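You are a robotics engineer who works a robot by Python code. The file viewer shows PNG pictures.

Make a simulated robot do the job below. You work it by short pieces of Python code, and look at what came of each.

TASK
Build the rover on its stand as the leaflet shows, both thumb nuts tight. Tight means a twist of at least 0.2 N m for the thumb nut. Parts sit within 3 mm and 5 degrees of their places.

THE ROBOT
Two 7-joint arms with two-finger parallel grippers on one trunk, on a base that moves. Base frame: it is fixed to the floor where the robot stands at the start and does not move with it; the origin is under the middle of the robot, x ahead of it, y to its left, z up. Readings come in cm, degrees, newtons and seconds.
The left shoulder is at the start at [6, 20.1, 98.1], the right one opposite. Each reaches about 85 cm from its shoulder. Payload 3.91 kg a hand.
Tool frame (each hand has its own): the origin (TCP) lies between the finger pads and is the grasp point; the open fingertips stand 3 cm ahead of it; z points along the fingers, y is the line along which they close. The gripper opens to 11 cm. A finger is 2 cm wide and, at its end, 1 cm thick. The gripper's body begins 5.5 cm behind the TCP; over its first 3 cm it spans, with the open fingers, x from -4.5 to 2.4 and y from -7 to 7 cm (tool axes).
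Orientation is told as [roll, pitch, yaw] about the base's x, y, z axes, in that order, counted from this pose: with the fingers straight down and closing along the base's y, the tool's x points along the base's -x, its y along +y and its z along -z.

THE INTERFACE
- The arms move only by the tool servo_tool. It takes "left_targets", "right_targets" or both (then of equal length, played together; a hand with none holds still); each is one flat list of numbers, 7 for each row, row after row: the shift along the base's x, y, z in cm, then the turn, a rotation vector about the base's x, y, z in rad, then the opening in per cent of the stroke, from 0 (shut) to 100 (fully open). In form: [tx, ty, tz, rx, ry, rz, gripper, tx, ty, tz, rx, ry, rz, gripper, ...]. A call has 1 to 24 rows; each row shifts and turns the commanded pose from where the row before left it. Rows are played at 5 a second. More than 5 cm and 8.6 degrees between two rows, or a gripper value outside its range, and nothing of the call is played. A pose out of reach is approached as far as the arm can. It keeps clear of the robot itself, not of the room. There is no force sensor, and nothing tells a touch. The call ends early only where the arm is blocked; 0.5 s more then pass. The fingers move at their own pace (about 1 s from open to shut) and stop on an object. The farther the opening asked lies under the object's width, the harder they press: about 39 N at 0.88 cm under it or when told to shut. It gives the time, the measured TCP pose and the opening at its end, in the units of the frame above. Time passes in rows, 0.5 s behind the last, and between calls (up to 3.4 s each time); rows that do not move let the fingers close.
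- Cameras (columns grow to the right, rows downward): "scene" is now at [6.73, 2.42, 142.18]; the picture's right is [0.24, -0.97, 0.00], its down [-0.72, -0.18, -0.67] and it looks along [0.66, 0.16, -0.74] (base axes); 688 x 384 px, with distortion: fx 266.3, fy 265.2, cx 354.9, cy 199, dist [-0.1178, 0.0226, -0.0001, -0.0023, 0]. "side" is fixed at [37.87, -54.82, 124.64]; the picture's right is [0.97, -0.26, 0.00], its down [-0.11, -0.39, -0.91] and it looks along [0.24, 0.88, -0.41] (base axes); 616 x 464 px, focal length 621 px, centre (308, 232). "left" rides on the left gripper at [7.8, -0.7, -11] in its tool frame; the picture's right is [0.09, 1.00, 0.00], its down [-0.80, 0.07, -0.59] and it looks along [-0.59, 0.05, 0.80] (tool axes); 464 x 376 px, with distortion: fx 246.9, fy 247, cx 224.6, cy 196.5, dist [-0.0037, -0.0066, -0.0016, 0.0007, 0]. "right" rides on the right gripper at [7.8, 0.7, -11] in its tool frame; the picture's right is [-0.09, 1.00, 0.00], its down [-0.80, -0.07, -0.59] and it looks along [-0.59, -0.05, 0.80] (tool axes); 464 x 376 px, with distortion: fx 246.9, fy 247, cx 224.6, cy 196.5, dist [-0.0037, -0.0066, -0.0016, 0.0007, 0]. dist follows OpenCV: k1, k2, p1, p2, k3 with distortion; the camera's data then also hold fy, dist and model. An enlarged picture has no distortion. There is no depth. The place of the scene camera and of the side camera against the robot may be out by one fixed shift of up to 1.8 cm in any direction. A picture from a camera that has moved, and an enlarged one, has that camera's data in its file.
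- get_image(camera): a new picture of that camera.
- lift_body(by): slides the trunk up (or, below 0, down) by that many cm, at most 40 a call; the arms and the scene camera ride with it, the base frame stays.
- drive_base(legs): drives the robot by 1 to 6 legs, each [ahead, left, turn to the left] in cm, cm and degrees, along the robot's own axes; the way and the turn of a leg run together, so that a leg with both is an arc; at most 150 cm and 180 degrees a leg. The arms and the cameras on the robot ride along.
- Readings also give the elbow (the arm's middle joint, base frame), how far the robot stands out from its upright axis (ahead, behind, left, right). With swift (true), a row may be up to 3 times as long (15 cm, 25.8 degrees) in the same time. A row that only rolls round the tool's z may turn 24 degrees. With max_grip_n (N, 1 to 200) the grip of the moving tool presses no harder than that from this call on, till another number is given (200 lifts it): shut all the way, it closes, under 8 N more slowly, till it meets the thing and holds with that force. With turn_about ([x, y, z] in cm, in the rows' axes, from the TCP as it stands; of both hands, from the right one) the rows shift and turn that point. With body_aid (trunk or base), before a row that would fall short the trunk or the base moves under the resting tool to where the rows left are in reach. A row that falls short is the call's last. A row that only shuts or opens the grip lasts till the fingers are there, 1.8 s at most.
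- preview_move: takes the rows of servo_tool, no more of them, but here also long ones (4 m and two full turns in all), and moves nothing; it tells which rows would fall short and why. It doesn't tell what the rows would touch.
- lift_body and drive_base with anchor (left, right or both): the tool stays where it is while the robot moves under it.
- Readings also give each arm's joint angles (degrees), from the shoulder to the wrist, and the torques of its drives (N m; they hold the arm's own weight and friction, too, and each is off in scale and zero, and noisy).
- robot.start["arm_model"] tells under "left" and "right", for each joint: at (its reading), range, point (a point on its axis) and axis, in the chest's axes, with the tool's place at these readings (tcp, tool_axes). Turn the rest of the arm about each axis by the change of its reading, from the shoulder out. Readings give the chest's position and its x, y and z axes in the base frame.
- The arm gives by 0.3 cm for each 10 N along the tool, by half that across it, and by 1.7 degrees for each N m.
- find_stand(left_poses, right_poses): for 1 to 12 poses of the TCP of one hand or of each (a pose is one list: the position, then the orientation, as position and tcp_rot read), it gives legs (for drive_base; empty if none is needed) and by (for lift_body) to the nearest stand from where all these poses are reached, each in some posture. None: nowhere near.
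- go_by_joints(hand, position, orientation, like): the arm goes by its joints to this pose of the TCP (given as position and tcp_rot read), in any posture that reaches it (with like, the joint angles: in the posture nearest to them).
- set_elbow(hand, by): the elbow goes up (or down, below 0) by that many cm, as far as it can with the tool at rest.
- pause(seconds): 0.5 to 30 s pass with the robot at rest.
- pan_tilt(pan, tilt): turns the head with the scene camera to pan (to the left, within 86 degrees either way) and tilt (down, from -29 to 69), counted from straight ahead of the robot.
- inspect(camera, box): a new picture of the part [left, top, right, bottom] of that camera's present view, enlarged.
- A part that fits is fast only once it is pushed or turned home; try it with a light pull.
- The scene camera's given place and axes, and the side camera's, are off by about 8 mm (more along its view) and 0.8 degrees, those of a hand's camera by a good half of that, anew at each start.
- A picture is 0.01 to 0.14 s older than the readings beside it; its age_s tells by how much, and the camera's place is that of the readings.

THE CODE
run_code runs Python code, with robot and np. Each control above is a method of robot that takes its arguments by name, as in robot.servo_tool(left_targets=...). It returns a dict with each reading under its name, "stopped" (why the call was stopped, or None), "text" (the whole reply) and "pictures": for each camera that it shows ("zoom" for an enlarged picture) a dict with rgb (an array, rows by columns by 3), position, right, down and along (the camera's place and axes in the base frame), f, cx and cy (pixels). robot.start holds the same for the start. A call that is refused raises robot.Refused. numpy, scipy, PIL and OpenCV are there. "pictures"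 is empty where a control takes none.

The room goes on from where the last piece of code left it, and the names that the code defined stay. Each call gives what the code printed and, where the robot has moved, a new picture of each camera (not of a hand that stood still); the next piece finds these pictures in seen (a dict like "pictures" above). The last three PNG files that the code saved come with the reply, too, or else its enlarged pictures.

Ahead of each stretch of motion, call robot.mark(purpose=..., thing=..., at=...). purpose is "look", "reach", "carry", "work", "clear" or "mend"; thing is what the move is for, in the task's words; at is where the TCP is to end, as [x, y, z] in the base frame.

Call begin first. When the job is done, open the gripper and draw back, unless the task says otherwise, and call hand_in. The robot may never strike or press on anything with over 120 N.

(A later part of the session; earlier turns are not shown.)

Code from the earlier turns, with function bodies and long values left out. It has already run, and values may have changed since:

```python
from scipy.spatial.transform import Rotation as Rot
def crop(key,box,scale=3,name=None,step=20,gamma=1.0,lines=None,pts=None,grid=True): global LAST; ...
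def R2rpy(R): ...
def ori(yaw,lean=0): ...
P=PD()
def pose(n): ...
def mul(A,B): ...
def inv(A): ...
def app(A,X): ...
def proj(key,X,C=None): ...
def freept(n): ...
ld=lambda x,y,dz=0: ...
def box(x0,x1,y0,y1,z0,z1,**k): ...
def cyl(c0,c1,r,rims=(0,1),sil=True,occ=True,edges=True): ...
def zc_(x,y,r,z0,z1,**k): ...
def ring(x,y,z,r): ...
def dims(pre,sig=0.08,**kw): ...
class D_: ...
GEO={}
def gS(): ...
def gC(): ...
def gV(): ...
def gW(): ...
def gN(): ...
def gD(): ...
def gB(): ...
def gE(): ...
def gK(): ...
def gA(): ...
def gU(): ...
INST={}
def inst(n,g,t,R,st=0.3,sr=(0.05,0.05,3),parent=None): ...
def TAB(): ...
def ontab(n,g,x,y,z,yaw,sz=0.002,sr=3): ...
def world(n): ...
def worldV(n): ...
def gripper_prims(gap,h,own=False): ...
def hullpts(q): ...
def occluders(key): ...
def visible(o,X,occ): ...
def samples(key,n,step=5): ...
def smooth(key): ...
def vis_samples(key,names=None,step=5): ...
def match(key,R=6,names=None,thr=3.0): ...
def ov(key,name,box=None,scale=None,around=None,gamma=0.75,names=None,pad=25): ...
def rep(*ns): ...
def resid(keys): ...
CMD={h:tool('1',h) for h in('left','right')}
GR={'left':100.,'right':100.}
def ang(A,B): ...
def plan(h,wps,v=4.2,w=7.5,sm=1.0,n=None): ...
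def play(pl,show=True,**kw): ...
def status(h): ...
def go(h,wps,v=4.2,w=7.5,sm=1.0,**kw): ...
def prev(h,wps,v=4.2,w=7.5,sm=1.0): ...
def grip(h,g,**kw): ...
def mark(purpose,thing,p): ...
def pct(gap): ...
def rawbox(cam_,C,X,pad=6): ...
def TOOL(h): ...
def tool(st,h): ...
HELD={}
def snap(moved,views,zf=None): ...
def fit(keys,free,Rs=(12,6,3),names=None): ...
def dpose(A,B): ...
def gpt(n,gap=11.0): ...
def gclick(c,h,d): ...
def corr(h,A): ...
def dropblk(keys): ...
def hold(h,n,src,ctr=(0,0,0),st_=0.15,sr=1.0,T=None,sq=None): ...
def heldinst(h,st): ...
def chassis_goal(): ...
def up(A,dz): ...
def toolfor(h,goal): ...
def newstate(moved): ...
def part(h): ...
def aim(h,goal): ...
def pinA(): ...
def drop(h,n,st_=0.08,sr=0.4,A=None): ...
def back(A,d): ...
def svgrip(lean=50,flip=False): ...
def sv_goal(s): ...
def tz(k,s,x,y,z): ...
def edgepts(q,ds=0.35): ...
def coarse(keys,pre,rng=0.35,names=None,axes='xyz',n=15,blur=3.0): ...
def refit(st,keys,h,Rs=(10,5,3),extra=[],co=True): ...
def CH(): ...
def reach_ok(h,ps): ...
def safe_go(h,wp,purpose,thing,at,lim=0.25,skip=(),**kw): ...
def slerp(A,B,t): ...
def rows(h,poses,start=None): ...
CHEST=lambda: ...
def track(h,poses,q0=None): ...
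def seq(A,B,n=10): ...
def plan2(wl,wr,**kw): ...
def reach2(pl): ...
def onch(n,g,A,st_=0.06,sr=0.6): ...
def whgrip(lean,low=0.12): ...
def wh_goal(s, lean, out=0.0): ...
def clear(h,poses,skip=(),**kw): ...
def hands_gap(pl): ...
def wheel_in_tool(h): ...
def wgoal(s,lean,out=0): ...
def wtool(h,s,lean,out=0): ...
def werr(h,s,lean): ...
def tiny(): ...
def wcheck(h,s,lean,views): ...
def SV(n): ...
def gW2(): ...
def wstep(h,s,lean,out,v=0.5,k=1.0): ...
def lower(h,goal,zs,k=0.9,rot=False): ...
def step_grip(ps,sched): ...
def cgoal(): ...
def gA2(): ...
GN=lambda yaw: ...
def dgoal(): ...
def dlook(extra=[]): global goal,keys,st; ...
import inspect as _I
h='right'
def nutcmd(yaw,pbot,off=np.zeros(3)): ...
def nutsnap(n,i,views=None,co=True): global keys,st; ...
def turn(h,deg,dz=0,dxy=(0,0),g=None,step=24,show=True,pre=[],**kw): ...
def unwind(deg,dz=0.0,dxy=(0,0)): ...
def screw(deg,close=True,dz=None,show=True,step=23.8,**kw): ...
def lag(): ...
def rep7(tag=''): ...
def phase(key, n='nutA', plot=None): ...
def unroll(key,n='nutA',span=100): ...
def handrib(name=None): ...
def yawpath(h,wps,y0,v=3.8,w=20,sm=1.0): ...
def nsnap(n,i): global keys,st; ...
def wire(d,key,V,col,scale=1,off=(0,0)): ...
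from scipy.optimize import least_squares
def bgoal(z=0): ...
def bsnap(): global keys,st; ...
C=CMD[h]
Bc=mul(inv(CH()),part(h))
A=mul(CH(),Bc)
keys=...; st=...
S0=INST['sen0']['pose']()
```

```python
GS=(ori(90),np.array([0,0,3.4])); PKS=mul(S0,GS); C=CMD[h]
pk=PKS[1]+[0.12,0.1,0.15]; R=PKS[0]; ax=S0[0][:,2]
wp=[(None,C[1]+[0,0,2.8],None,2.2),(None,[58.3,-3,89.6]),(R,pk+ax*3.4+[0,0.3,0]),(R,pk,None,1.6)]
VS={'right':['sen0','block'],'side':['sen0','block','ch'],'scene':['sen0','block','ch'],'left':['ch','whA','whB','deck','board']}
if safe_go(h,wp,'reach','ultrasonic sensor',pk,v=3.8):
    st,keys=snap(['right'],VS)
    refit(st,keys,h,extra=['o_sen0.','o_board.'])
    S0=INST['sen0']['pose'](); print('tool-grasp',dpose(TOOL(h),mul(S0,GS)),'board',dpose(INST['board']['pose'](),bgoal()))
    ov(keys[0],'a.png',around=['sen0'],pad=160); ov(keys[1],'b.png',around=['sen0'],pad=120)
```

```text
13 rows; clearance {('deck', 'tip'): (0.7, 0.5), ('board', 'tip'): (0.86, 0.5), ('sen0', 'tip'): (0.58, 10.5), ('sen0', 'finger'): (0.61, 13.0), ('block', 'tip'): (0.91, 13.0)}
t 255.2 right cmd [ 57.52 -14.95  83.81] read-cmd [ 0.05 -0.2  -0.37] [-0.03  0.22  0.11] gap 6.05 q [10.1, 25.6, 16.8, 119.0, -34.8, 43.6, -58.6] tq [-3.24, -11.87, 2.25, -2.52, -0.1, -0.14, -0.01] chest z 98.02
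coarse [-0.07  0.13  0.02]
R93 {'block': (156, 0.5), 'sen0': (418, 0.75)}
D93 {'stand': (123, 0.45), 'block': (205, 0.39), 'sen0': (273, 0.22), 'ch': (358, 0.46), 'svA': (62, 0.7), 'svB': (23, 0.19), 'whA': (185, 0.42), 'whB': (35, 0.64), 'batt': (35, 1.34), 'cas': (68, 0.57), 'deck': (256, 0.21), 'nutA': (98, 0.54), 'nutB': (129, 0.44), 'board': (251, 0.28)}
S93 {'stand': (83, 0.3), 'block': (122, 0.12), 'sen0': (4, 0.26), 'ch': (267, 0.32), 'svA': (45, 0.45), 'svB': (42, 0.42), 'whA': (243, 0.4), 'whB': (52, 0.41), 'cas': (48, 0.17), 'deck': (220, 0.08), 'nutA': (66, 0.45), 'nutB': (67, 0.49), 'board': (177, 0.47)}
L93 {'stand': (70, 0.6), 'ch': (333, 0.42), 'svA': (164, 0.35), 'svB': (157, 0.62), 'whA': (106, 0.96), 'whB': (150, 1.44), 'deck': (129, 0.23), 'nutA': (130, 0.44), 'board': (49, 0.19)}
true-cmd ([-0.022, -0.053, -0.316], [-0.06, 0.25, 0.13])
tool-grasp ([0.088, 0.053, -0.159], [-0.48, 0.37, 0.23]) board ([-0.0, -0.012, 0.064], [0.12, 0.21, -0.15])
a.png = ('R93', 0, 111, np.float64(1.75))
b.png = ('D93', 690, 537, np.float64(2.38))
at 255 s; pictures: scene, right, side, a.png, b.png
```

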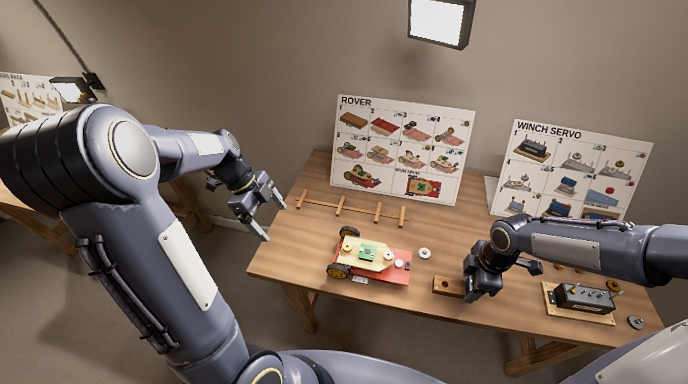

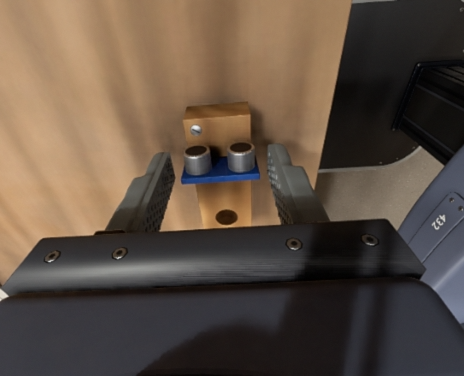

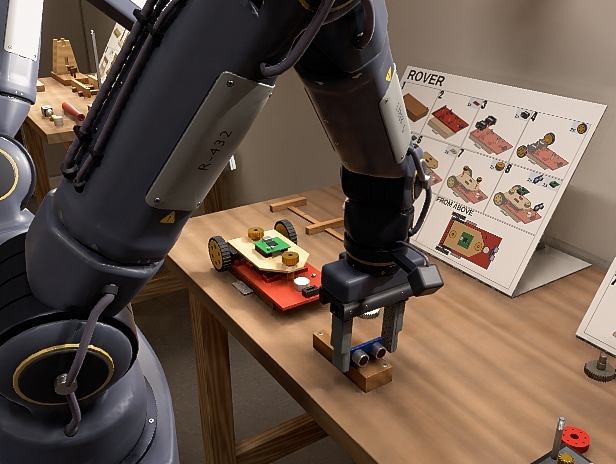

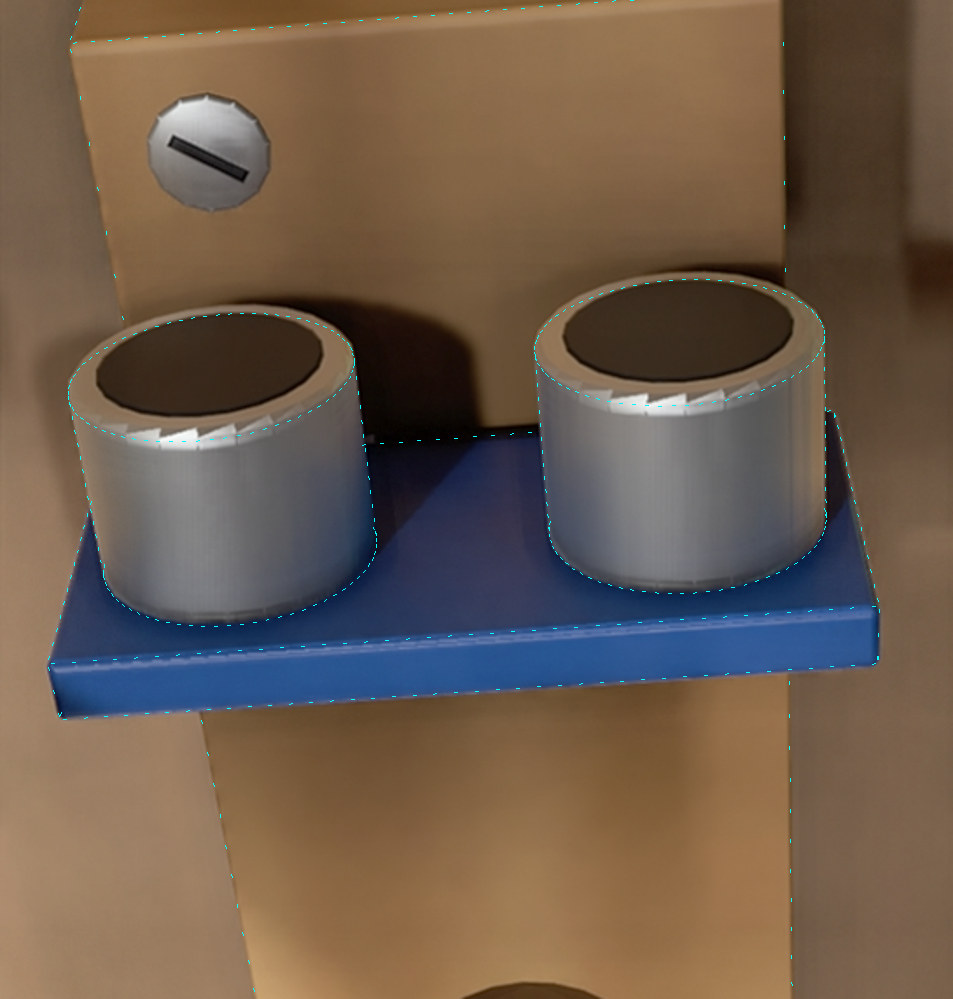

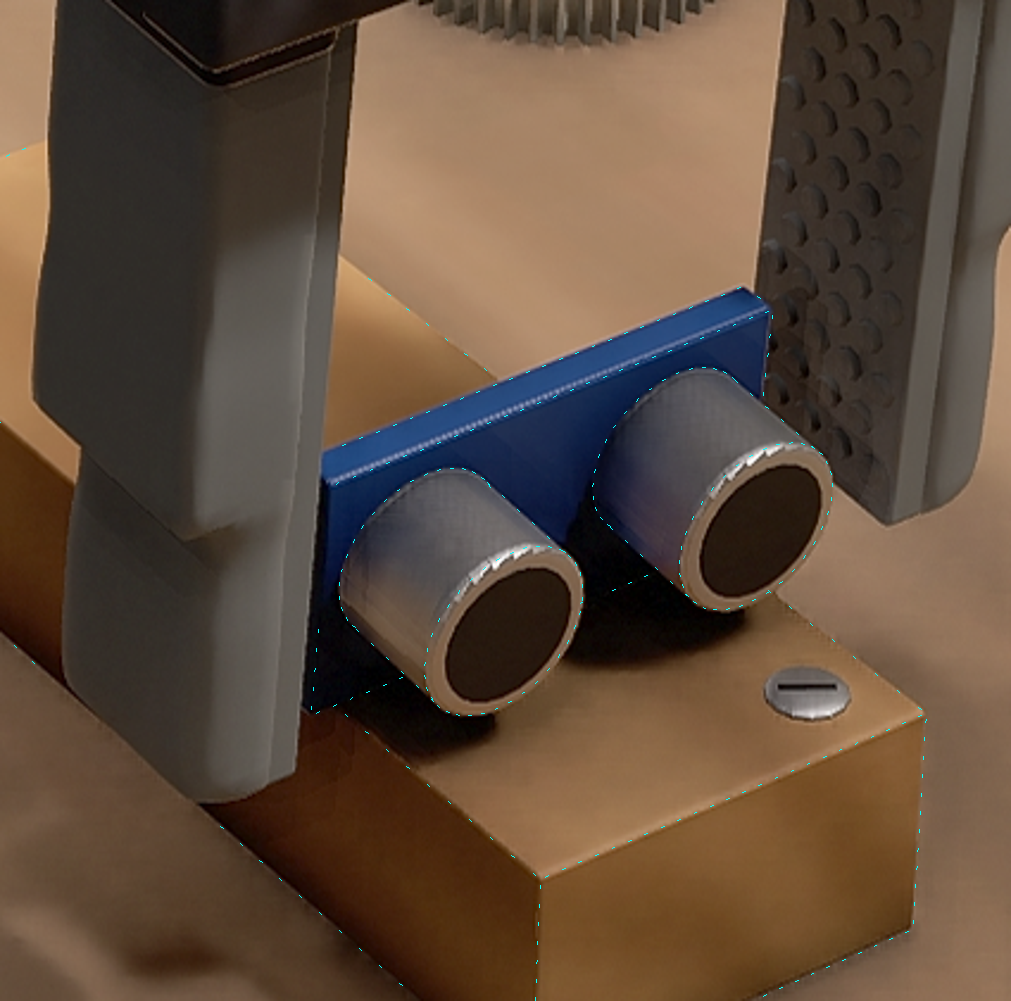

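```python
C=CMD[h]; d=np.array([-0.08,-0.03,0.04])
mark('reach','ultrasonic sensor',C[1]+d)
play({h:[(C[0],C[1]+d,GR[h]),(C[0],C[1]+d,0)]},max_grip_n=35)
st,keys=snap(['right'],VS); refit(st,keys,h,extra=['o_sen0.'])
S0=INST['sen0']['pose'](); print('tool-grasp',dpose(TOOL(h),mul(S0,GS)))
hold(h,'sH','sen0',sr=0.7,ctr=(0,0,1.2)); o=pose('o_sH'); print(o[1],R2rpy(o[0]))
def sgoal(z=0):
    c=CH(); return (c[0],app(c,[0,P['dC.ky'],P['dC.kh']+z]))
print(sgoal()[1]); Tg=toolfor(h,sgoal(1.6)); print(Tg[1],R2rpy(Tg[0]))
print('left true-cmd',dpose(TOOL('left'),CMD['left']),CMD['left'][1],R2rpy(CMD['left'][0]))
ov(keys[0],'a.png',around=['sen0'],pad=160); ov(keys[1],'b.png',around=['sen0'],pad=120)
```

```text
t 256.5 right cmd [ 57.44 -14.98  83.85] read-cmd [-0.06 -0.21 -0.37] [ 0.08 -0.08  0.08] gap 4.47 q [10.2, 25.3, 16.8, 119.5, -34.8, 43.2, -58.5] tq [-3.27, -11.51, 2.15, -2.23, 0.04, -0.03, -0.07] chest z 98.02
coarse [-0.    0.25 -0.1 ]
R94 {'block': (156, 0.46), 'sen0': (378, 0.43)}
D94 {'stand': (123, 0.45), 'block': (219, 0.39), 'sen0': (222, 0.4), 'ch': (345, 0.47), 'svA': (65, 0.74), 'svB': (23, 0.19), 'whA': (184, 0.43), 'whB': (35, 0.63), 'batt': (33, 1.4), 'cas': (64, 0.57), 'deck': (247, 0.2), 'nutA': (98, 0.54), 'nutB': (129, 0.43), 'board': (251, 0.27)}
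S94 {'stand': (87, 0.18), 'block': (127, 0.11), 'ch': (268, 0.32), 'svA': (45, 0.42), 'svB': (42, 0.41), 'whA': (243, 0.42), 'whB': (52, 0.43), 'cas': (48, 0.16), 'deck': (220, 0.09), 'nutA': (66, 0.46), 'nutB': (67, 0.55), 'board': (176, 0.4)}
L94 {'stand': (70, 0.65), 'ch': (336, 0.44), 'svA': (161, 0.34), 'svB': (158, 0.67), 'whA': (101, 1.06), 'whB': (148, 1.31), 'deck': (130, 0.2), 'nutA': (130, 0.44), 'board': (49, 0.18)}
true-cmd ([-0.089, -0.077, -0.25], [0.03, -0.07, 0.14])
tool-grasp ([0.023, -0.018, -0.125], [-0.44, 0.5, 0.15])
[-0.05 -0.01  3.28] [-0.43 -0.52 90.11]
[59.55  0.54 81.91]
[59.58  0.51 86.78] [ 0.58  0.37 90.57]
left true-cmd ([-0.21, 0.243, 0.325], [0.25, 0.47, -0.09]) [59.5 36.  91. ] [ -0. -20. -89.]
a.png = ('R94', 0, 109, np.float64(1.75))
b.png = ('D94', 687, 534, np.float64(2.37))
at 256 s; pictures: scene, right, side, a.png, b.png
```

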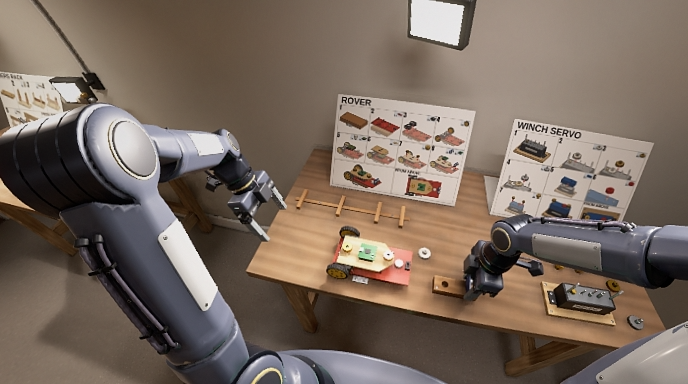

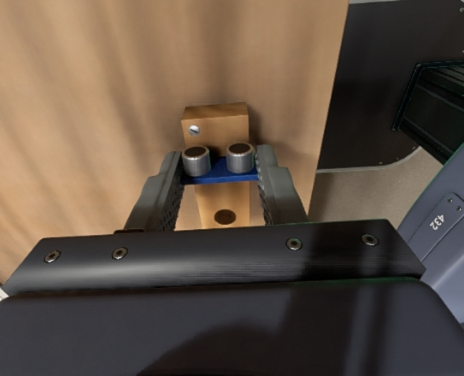

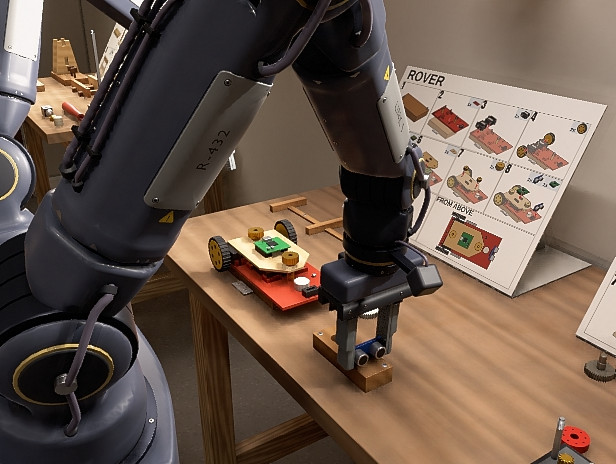

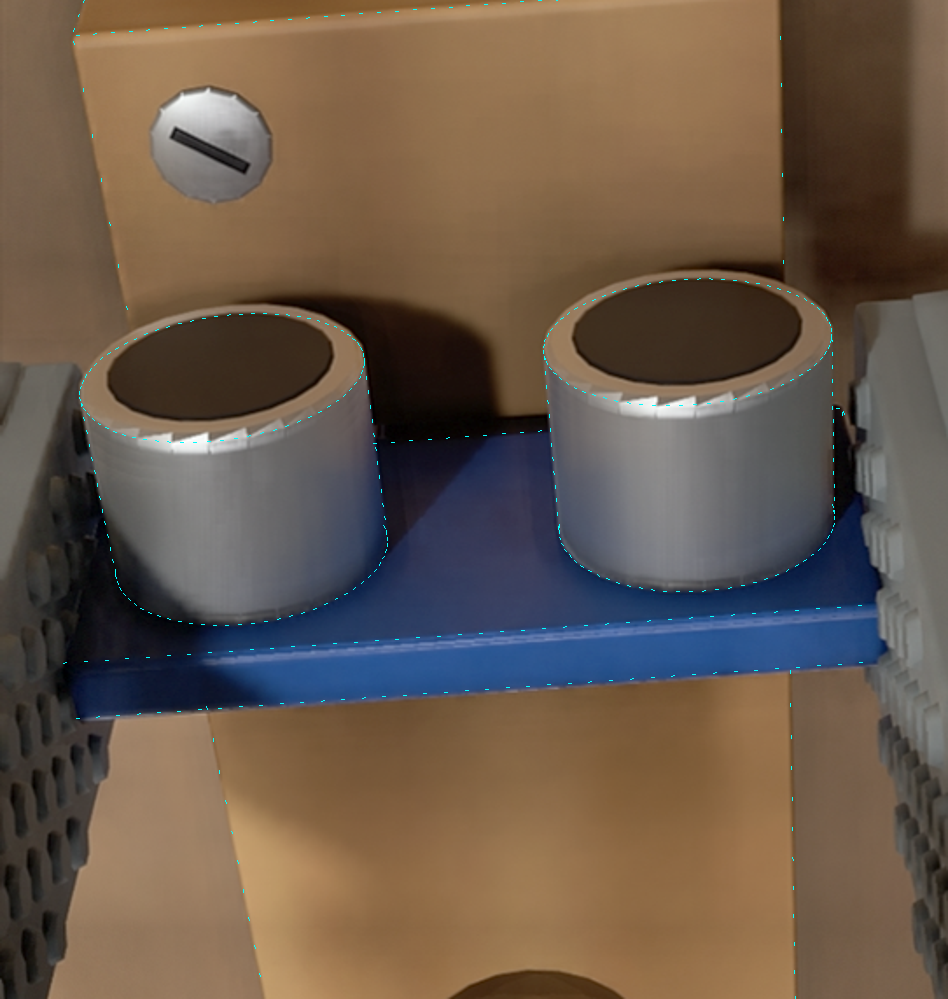

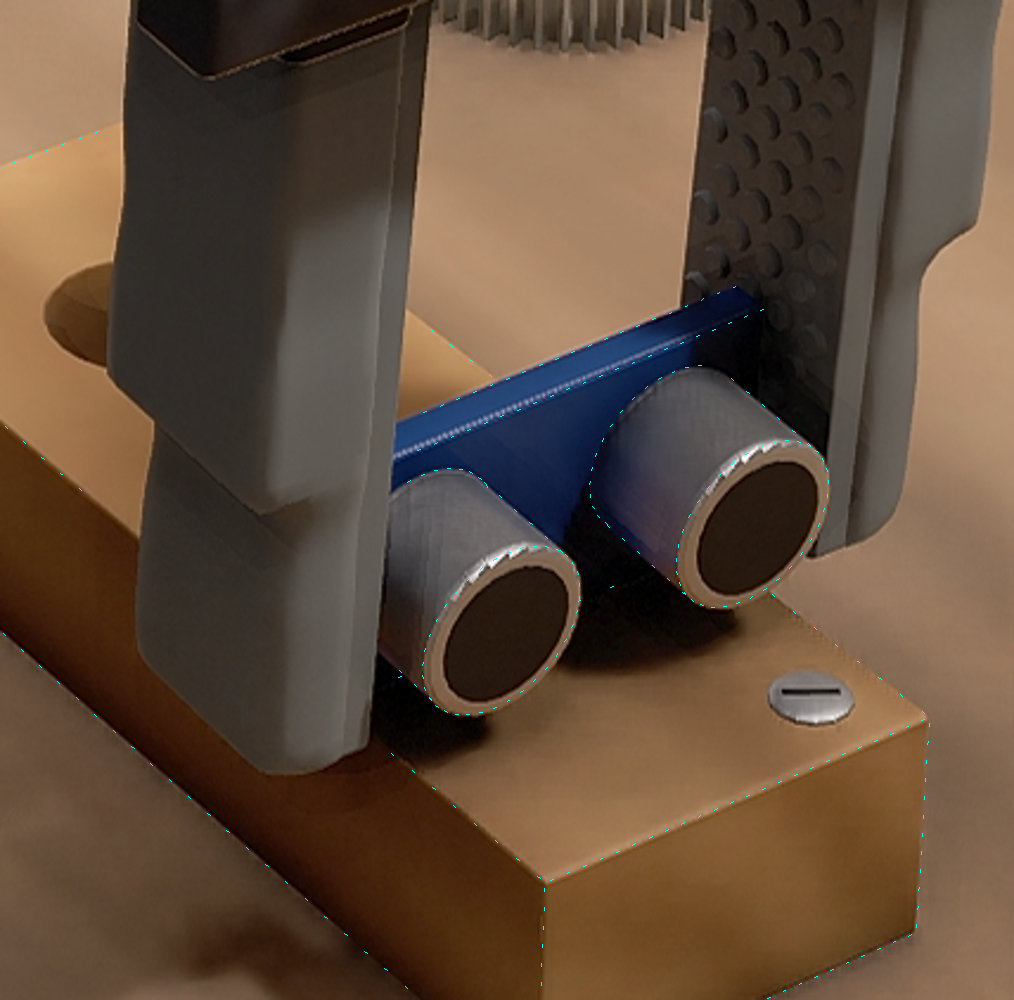

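```python
C=CMD['right']; Tg=toolfor('right',sgoal(1.65)); R=ori(90.35); pH=sgoal(1.65)[1]-R@o[1]-np.array([-0.06,-0.12,-0.25])
wpR=[(None,C[1]+[0,-0.06,1.6],0,1.3),(None,C[1]+[0.1,0.3,4.0],0,2.5),(R,pH+[-0.3,-2.2,1.2],0),(R,pH+[0,0,0.5],0,1.8),(R,pH,0,1.0)]
D=INST['deck']['pose'](); RL=ori(-90,20); cp=app(D,[0,5.9,0]); PL=cp-RL@np.array([0.95,0,3.0]); offL=np.array([-0.15,0.2,0.2]); print(cp,PL)
pL=PL+[0,0,0.5]-offL; gL=pct(4.6)
wpL=[(RL,pL+[0,5,3.2],None),(RL,pL+[0,0.4,1.8],None,2.2),(RL,pL,None,1.0)]
pr=plan('right',wpR,v=3.4); pl=step_grip(plan('left',wpL,v=3.4,n=len(pr)),[(0,gL)])
bR=clear('right',pr); bL=clear('left',pl,gap=4.6); bL2=clear('left',pl[:6],gap=9.6); print(hands_gap({'left':pl,'right':pr})); ok=reach2({'left':pl,'right':pr}); print(ok,track('left',pl)[-1])
```

```text
[59.45 16.95 83.4 ] [59.45 17.08 86.55]
10 rows; clearance {('block', 'tip'): (0.73, 0.5), ('block', 'held'): (0.53, 0.5)}
10 rows; clearance {('nutA', 'tip'): (0.9, 10.0), ('deck', 'tip'): (0.24, 10.0), ('nutA', 'finger'): (0.91, 9.5), ('svA', 'tip'): (0.73, 10.0), ('svB', 'tip'): (0.7, 10.0)}
6 rows; clearance {}
[43.7, 41.2, 37.0, 31.2, 24.6, 18.6, 13.7, 10.6, 9.5, 9.4]
True (array([ -9.,  25.,  -7., 113.,   4.,  43., -90.]), np.float64(0.0), np.float64(0.0), 39)
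at 256 s; pictures: scene, side
```

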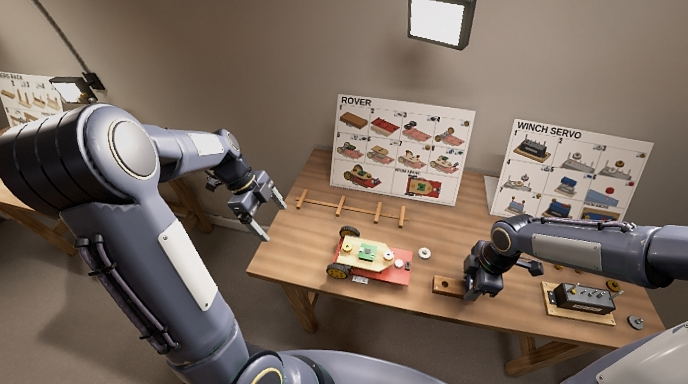

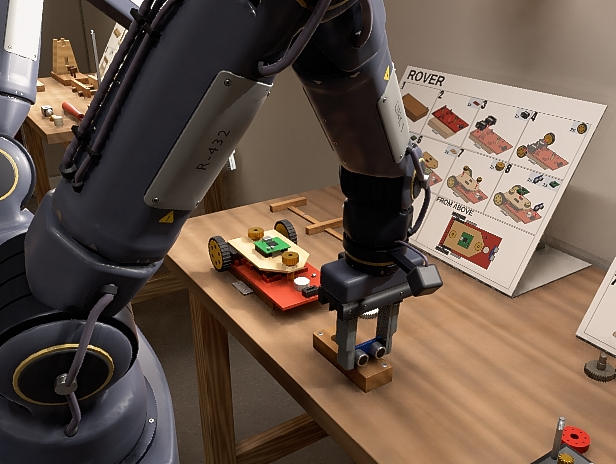

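```python
pr=plan('right',wpR,v=3.4,n=12); pl=step_grip(plan('left',wpL,v=3.4,n=12),[(0,gL)])
mark('carry','ultrasonic sensor',pH); play({'left':pl,'right':pr})
VB={'right':['sH','ch'],'left':['deck','board','whA','whB'],'side':['ch','whA','whB','sH'],'scene':['ch','whA','whB','sH']}
def ssnap(moved=['right'],co=True):
    global st,keys
    st,keys=snap(moved,VB)
    if 'left' in moved: print('coarse L',coarse(keys,'Tl_%s'%st))
    refit(st,keys,'right',extra=['o_sH.','o_ch.'],co=co)
    D=INST['deck']['pose']()
    print('sensor-goal',dpose(part('right'),sgoal()),'o',pose('o_sH')[1],R2rpy(pose('o_sH')[0]),'ch',CH()[1],R2rpy(CH()[0]))
    print('left tip on deck',app(inv(D),app(TOOL('left'),[0.95,0,3.0])),'true-cmd L',dpose(TOOL('left'),CMD['left']))
ssnap(['left','right'])
ov(keys[0],'a.png',around=['sH@'+st],pad=200); ov(keys[2],'b.png',around=['sH@'+st],pad=160); ov(keys[2],'c.png',around=['deck'],pad=60)
```

```text
t 259.9 left cmd [59.6  16.88 86.85] read-cmd [-0.17  0.06  0.05] [ 0.1   0.28 -0.1 ] gap 4.55 q [-24.9, 26.2, -25.8, 113.7, 15.9, 43.8, -100.6] tq [-2.75, -6.81, 1.36, -4.6, 0.18, 0.05, 0.18] chest z 98.28
t 259.9 right cmd [59.6   0.61 87.08] read-cmd [-0.06 -0.25 -0.24] [0.3  0.1  0.15] gap 4.47 q [-14.1, 37.9, 19.6, 105.0, -35.7, 55.5, -34.4] tq [-4.33, -13.47, 2.92, -3.58, -0.05, -0.04, -0.03] chest z 98.28
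coarse L [-0.    0.17  0.02]
coarse [0.02 0.02 0.08]
R95 {'stand': (3, 0.39), 'ch': (328, 0.33), 'cas': (29, 0.62), 'deck': (178, 0.39), 'nutB': (53, 1.53), 'sH@95': (382, 0.44)}
L95 {'stand': (56, 0.39), 'block': (24, 0.45), 'ch': (616, 0.57), 'svA': (265, 0.65), 'svB': (253, 1.14), 'whA': (88, 1.15), 'whB': (72, 0.97), 'deck': (180, 0.29), 'nutA': (151, 1.03), 'nutB': (64, 1.63), 'board': (343, 0.54)}
D95 {'stand': (119, 0.5), 'ch': (404, 0.53), 'svA': (63, 0.7), 'whA': (280, 0.42), 'batt': (33, 1.44), 'cas': (35, 0.44), 'deck': (189, 0.26), 'nutA': (115, 0.59), 'nutB': (20, 0.38), 'board': (215, 0.31), 'sH@95': (208, 0.39)}
S95 {'stand': (83, 0.24), 'ch': (142, 0.23), 'svA': (40, 0.52), 'svB': (8, 0.12), 'whA': (244, 0.37), 'whB': (35, 0.42), 'cas': (34, 0.91), 'deck': (172, 0.2), 'nutA': (35, 0.43), 'nutB': (57, 0.41), 'board': (177, 0.41)}
true-cmd ([-0.03, -0.225, -0.18], [0.29, 0.04, 0.18])
sensor-goal ([0.023, -0.095, 1.703], [0.62, -0.57, -0.03]) o [-0.06 -0.01  3.29] [-0.33 -0.53 90.1 ] ch [59.48  9.61 80.93] [ 179.99   -0.08 -179.54]
left tip on deck [-0.04  5.91  0.38] true-cmd L ([-0.165, 0.214, 0.067], [0.16, 0.29, 0.02])
a.png = ('R95', 5, 0, np.float64(1.61))
b.png = ('D95', 401, 106, np.float64(2.13))
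c.png = ('D95', 90, 35, np.float64(2.28))
at 260 s; pictures: scene, right, left, side, a.png, b.png, c.png
```

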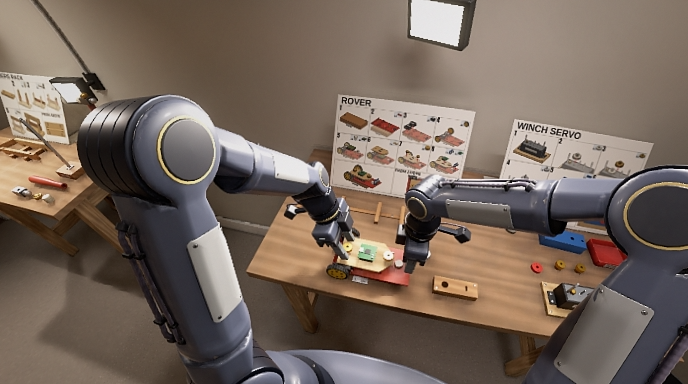

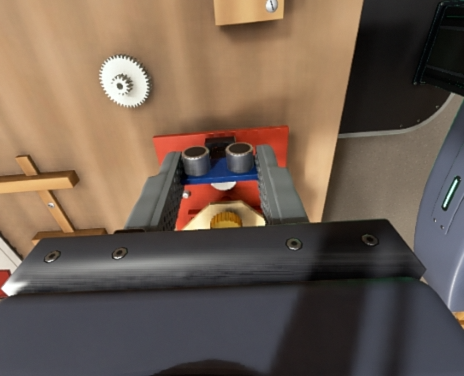

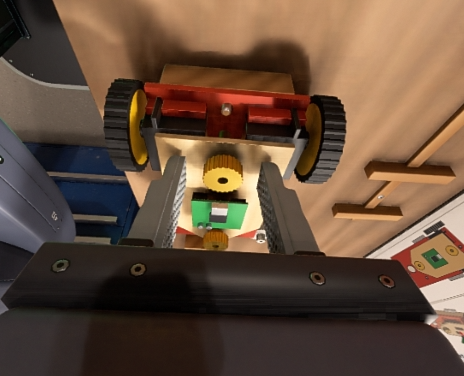

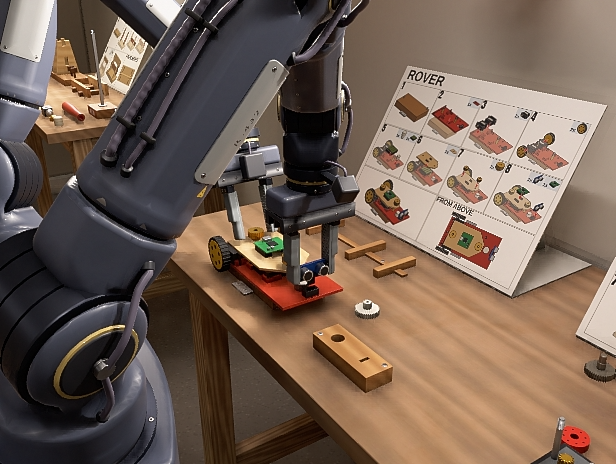

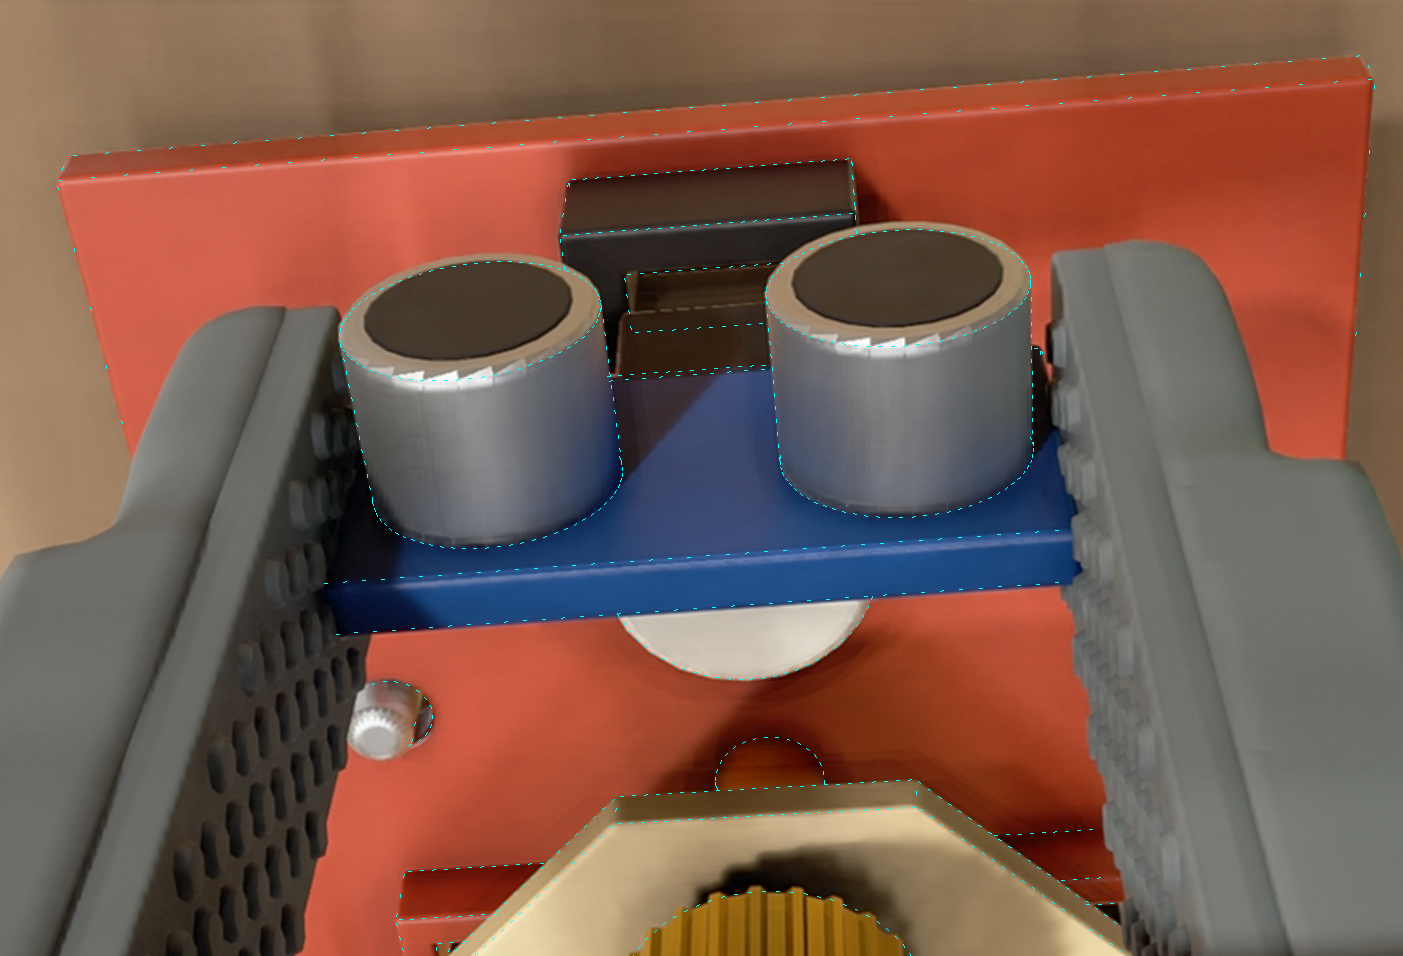

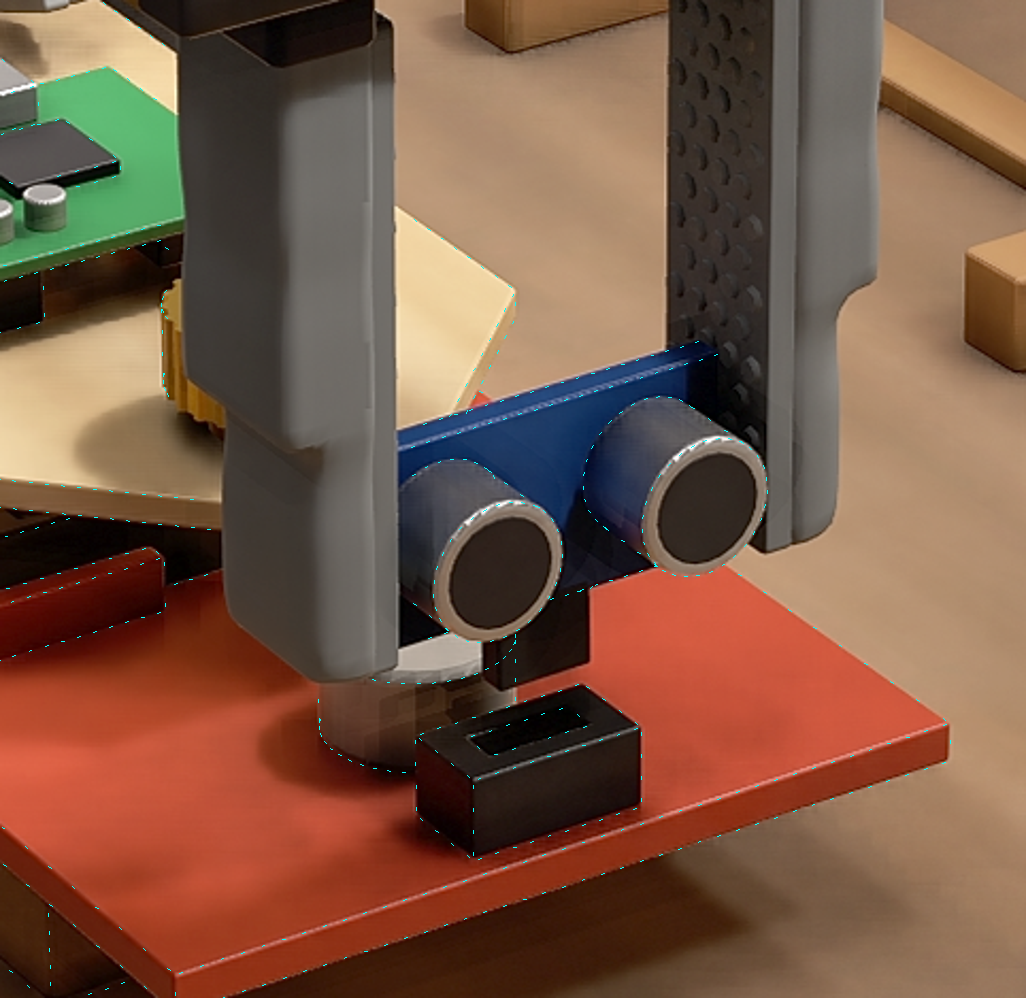

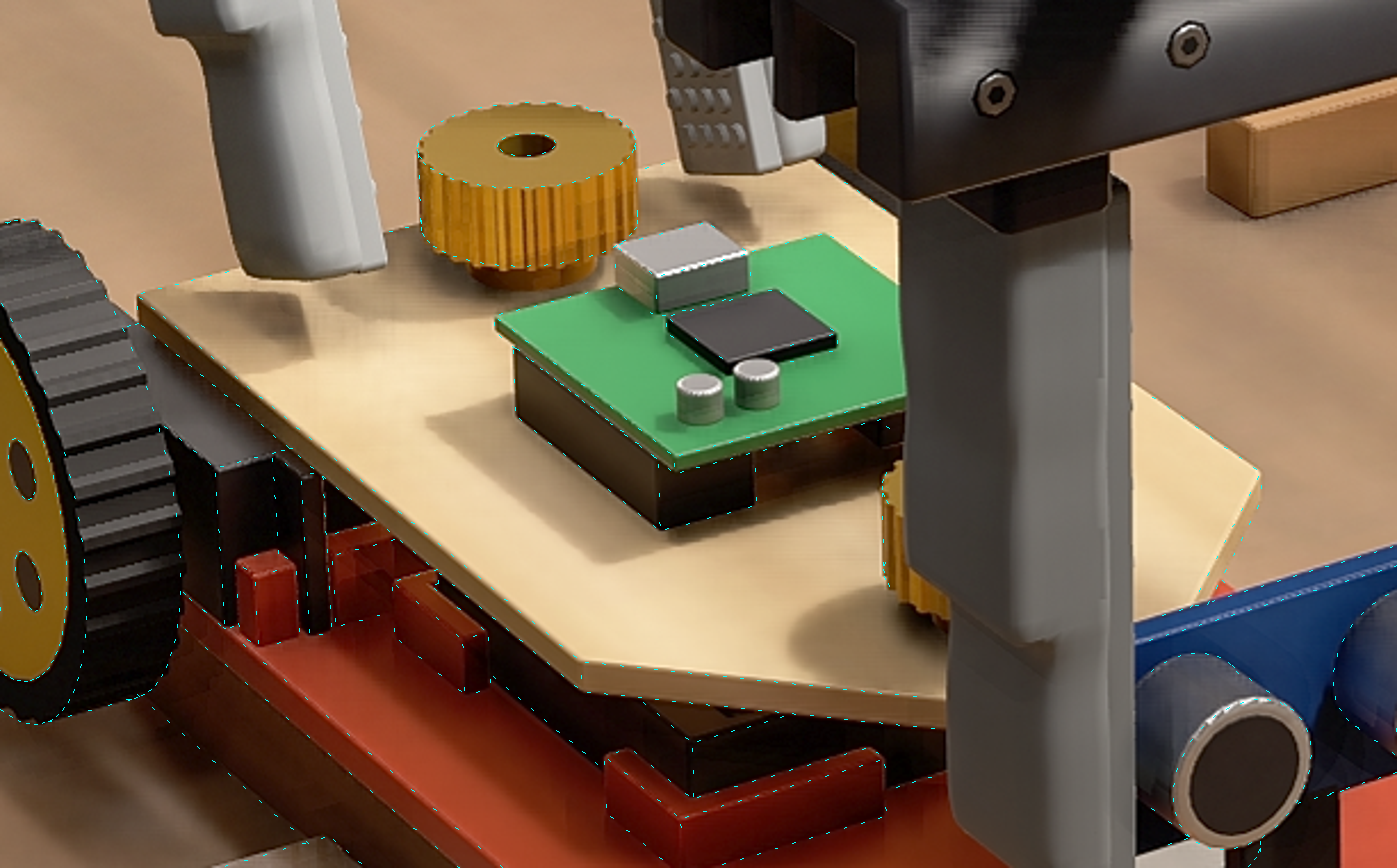

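```python
sn='sH@'+st; A=INST[sn]['pose']()
def rawpt(k,l,t,s,x,y): return np.array([l+x/s,t+y/s])
obs=[(keys[2],rawpt(0,401,106,2.13,501,690),(-1,-1)),(keys[2],rawpt(0,401,106,2.13,589,663),(1,-1)),(keys[2],rawpt(0,401,106,2.13,483,675),(-1,1)),(keys[0],rawpt(0,5,0,1.61,622,313),(1,-1))]
def res(x): return np.concatenate([proj(k,app(A,[x[3]+sx*x[0],x[4]+sy*x[1],-x[2]])[None])[0]-p for k,p,(sx,sy) in obs]+[[x[3]*20,x[4]*20]])
r_=least_squares(res,[0.6,0.18,0.9,0,0]); print(r_.x.round(3),r_.fun.round(1))
w_,t_,L_,x0_,y0_=r_.x
print('plug tip vs slot',app(inv(sgoal()),app(A,[x0_,y0_,-L_])), 'slot',P['dC.qx'],P['dC.qw'])
im=crop(keys[2],[580,360,740,520],7,gamma=0.5); im.save('b.png'); im=crop(keys[0],[330,80,560,260],5,gamma=0.5); im.save('a.png')
```

```text
[ 0.57  0.2   0.89  0.   -0.03] [ 0.7  0.6  1.4 -0.2 -0.5  0.2  0.7  0.7  0.1 -0.6]
plug tip vs slot [ 0.03 -0.12  0.81] slot 0.6420279803940018 0.23688451656547482
at 260 s; pictures: b.png, a.png
```

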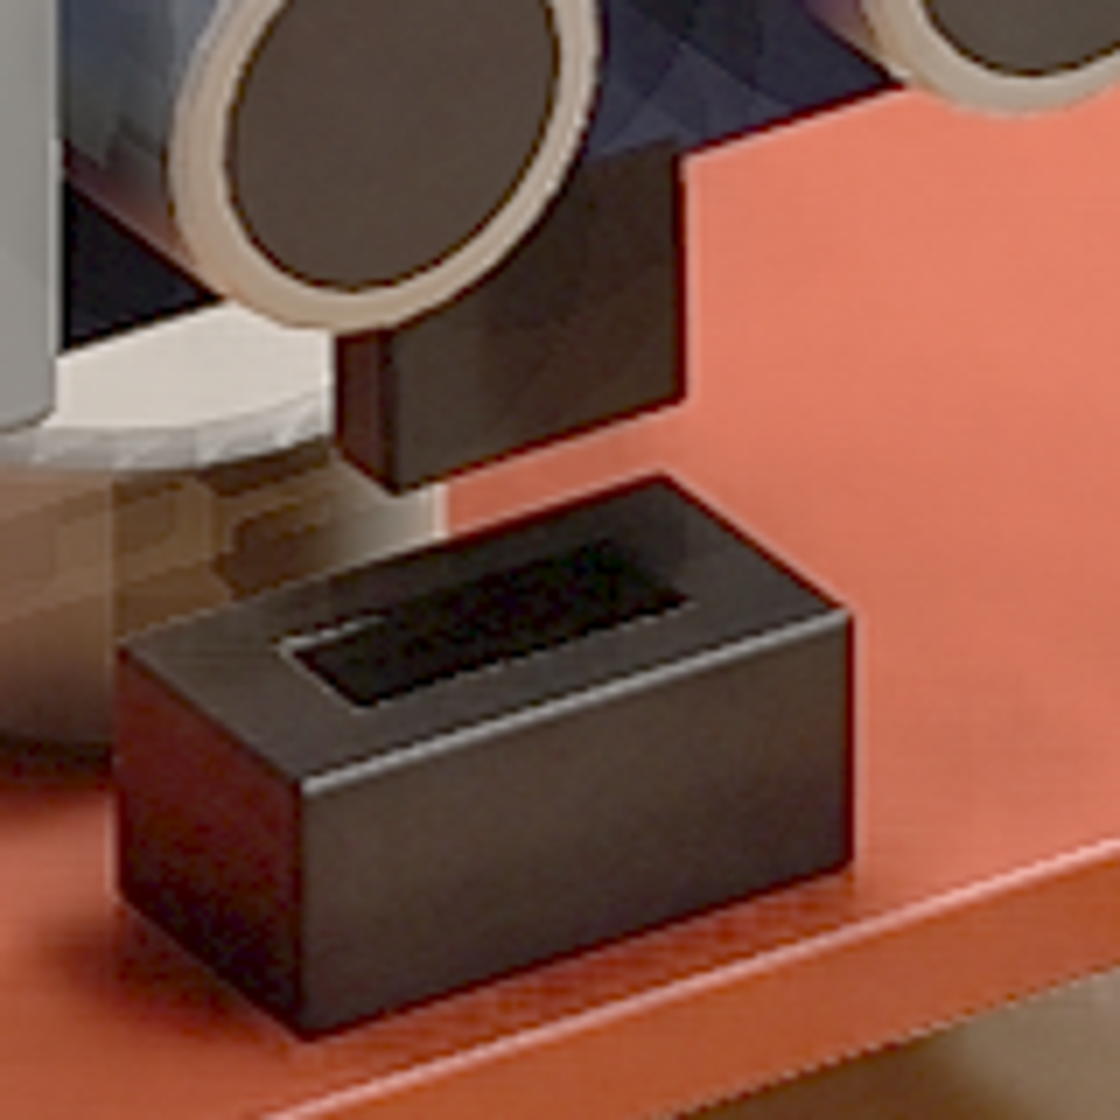

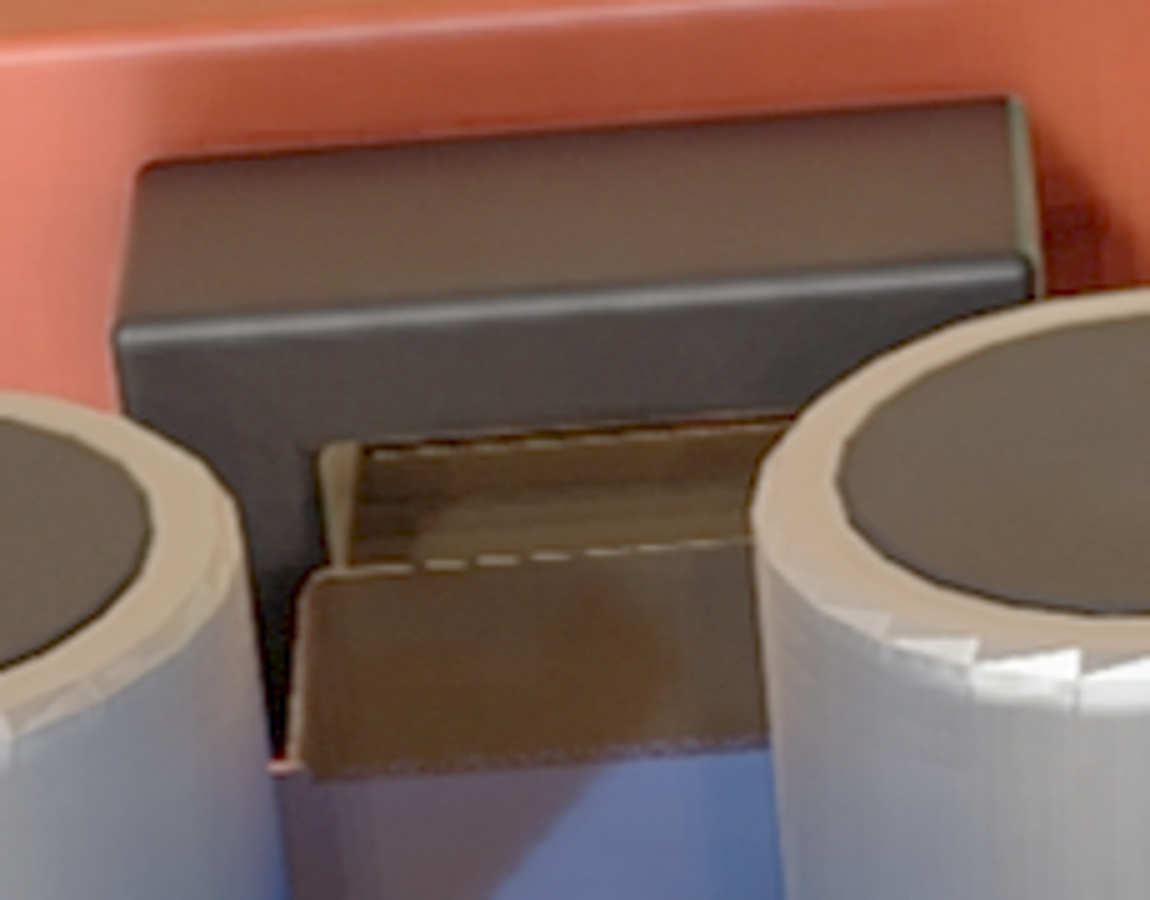

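```python
_gU=GEO['sensor']
def gU2(): return _gU()+[box(-0.58,0.58,-0.2,0.185,-0.89,0)]
GEO['sensor']=gU2
C=CMD['right']; L=CMD['left']; R=Rot.from_rotvec(np.radians([-0.3,0.3,0])).as_matrix()@C[0]
dr=(C[0]-R)@np.array([0,0,4.18])   # keep the plug's tip in place while turning
pr=[(R,C[1]+dr+d,0) for d in ([-0.03,0.11,-0.25],[-0.03,0.13,-0.5],[-0.03,0.14,-0.68])]
pl=[(L[0],L[1]+[0,0,z],gL) for z in (-0.25,-0.42,-0.52)]
mark('carry','ultrasonic sensor',pr[-1][1]); play({'left':pl,'right':pr})
ssnap(['left','right'])
def plugtip(): return app(inv(sgoal()),app(part('right'),[0,-0.01,-0.89]))
print('plug tip',plugtip())
ov(keys[0],'a.png',box=[330,80,660,330]); ov(keys[2],'b.png',box=[560,340,760,520],scale=5.5); ov(keys[2],'c.png',around=['deck'],pad=60)
```

```text
t 260.9 left cmd [59.6  16.88 86.33] read-cmd [-0.03  0.01  0.26] [ 0.1   0.19 -0.07] gap 4.55 q [-24.4, 26.7, -25.6, 113.7, 16.2, 43.2, -101.1] tq [-2.35, -6.92, 1.29, -3.68, 0.18, 0.14, 0.13] chest z 98.28
t 260.9 right cmd [59.59  0.77 86.4 ] read-cmd [-0.08 -0.37 -0.22] [-0.    0.2   0.15] gap 4.47 q [-14.5, 39.1, 19.1, 104.7, -36.2, 55.4, -33.8] tq [-4.33, -13.8, 2.79, -3.24, -0.12, -0.1, 0.03] chest z 98.28
coarse L [-0.05  0.05  0.03]
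coarse [-0.05  0.13  0.12]
R96 {'stand': (3, 0.14), 'ch': (316, 0.33), 'cas': (35, 0.93), 'deck': (164, 0.59), 'nutB': (25, 1.82), 'sH@96': (415, 0.49)}
L96 {'stand': (47, 0.2), 'block': (21, 0.28), 'ch': (618, 0.5), 'svA': (262, 0.52), 'svB': (247, 1.06), 'whA': (87, 1.32), 'whB': (69, 0.88), 'deck': (181, 0.37), 'nutA': (155, 1.12), 'nutB': (69, 1.16), 'board': (344, 0.56)}
D96 {'stand': (120, 0.55), 'ch': (392, 0.46), 'svA': (62, 0.64), 'whA': (281, 0.48), 'batt': (32, 1.25), 'cas': (10, 0.63), 'deck': (188, 0.36), 'nutA': (115, 0.56), 'board': (212, 0.39), 'sH@96': (231, 0.36)}
S96 {'stand': (84, 0.23), 'ch': (141, 0.2), 'svA': (39, 0.47), 'svB': (9, 0.22), 'whA': (244, 0.4), 'whB': (36, 0.39), 'cas': (28, 0.73), 'deck': (169, 0.18), 'nutA': (33, 0.36), 'nutB': (51, 0.42), 'board': (177, 0.4)}
true-cmd ([-0.042, -0.234, -0.15], [-0.04, 0.17, 0.16])
sensor-goal ([-0.013, 0.024, 1.058], [-0.27, -0.28, -0.15]) o [-0.05 -0.01  3.29] [-0.11 -0.7  90.21] ch [59.48  9.6  80.93] [ 179.96   -0.05 -179.54]
left tip on deck [0.09 5.85 0.08] true-cmd L ([-0.053, 0.143, 0.286], [0.17, 0.11, -0.01])
plug tip [-0.01  0.01  0.17]
a.png = ('R96', 330, 80, 4.0)
b.png = ('D96', 560, 340, 5.5)
c.png = ('D96', 90, 34, np.float64(2.28))
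at 261 s; pictures: scene, right, left, side, a.png, b.png, c.png
```

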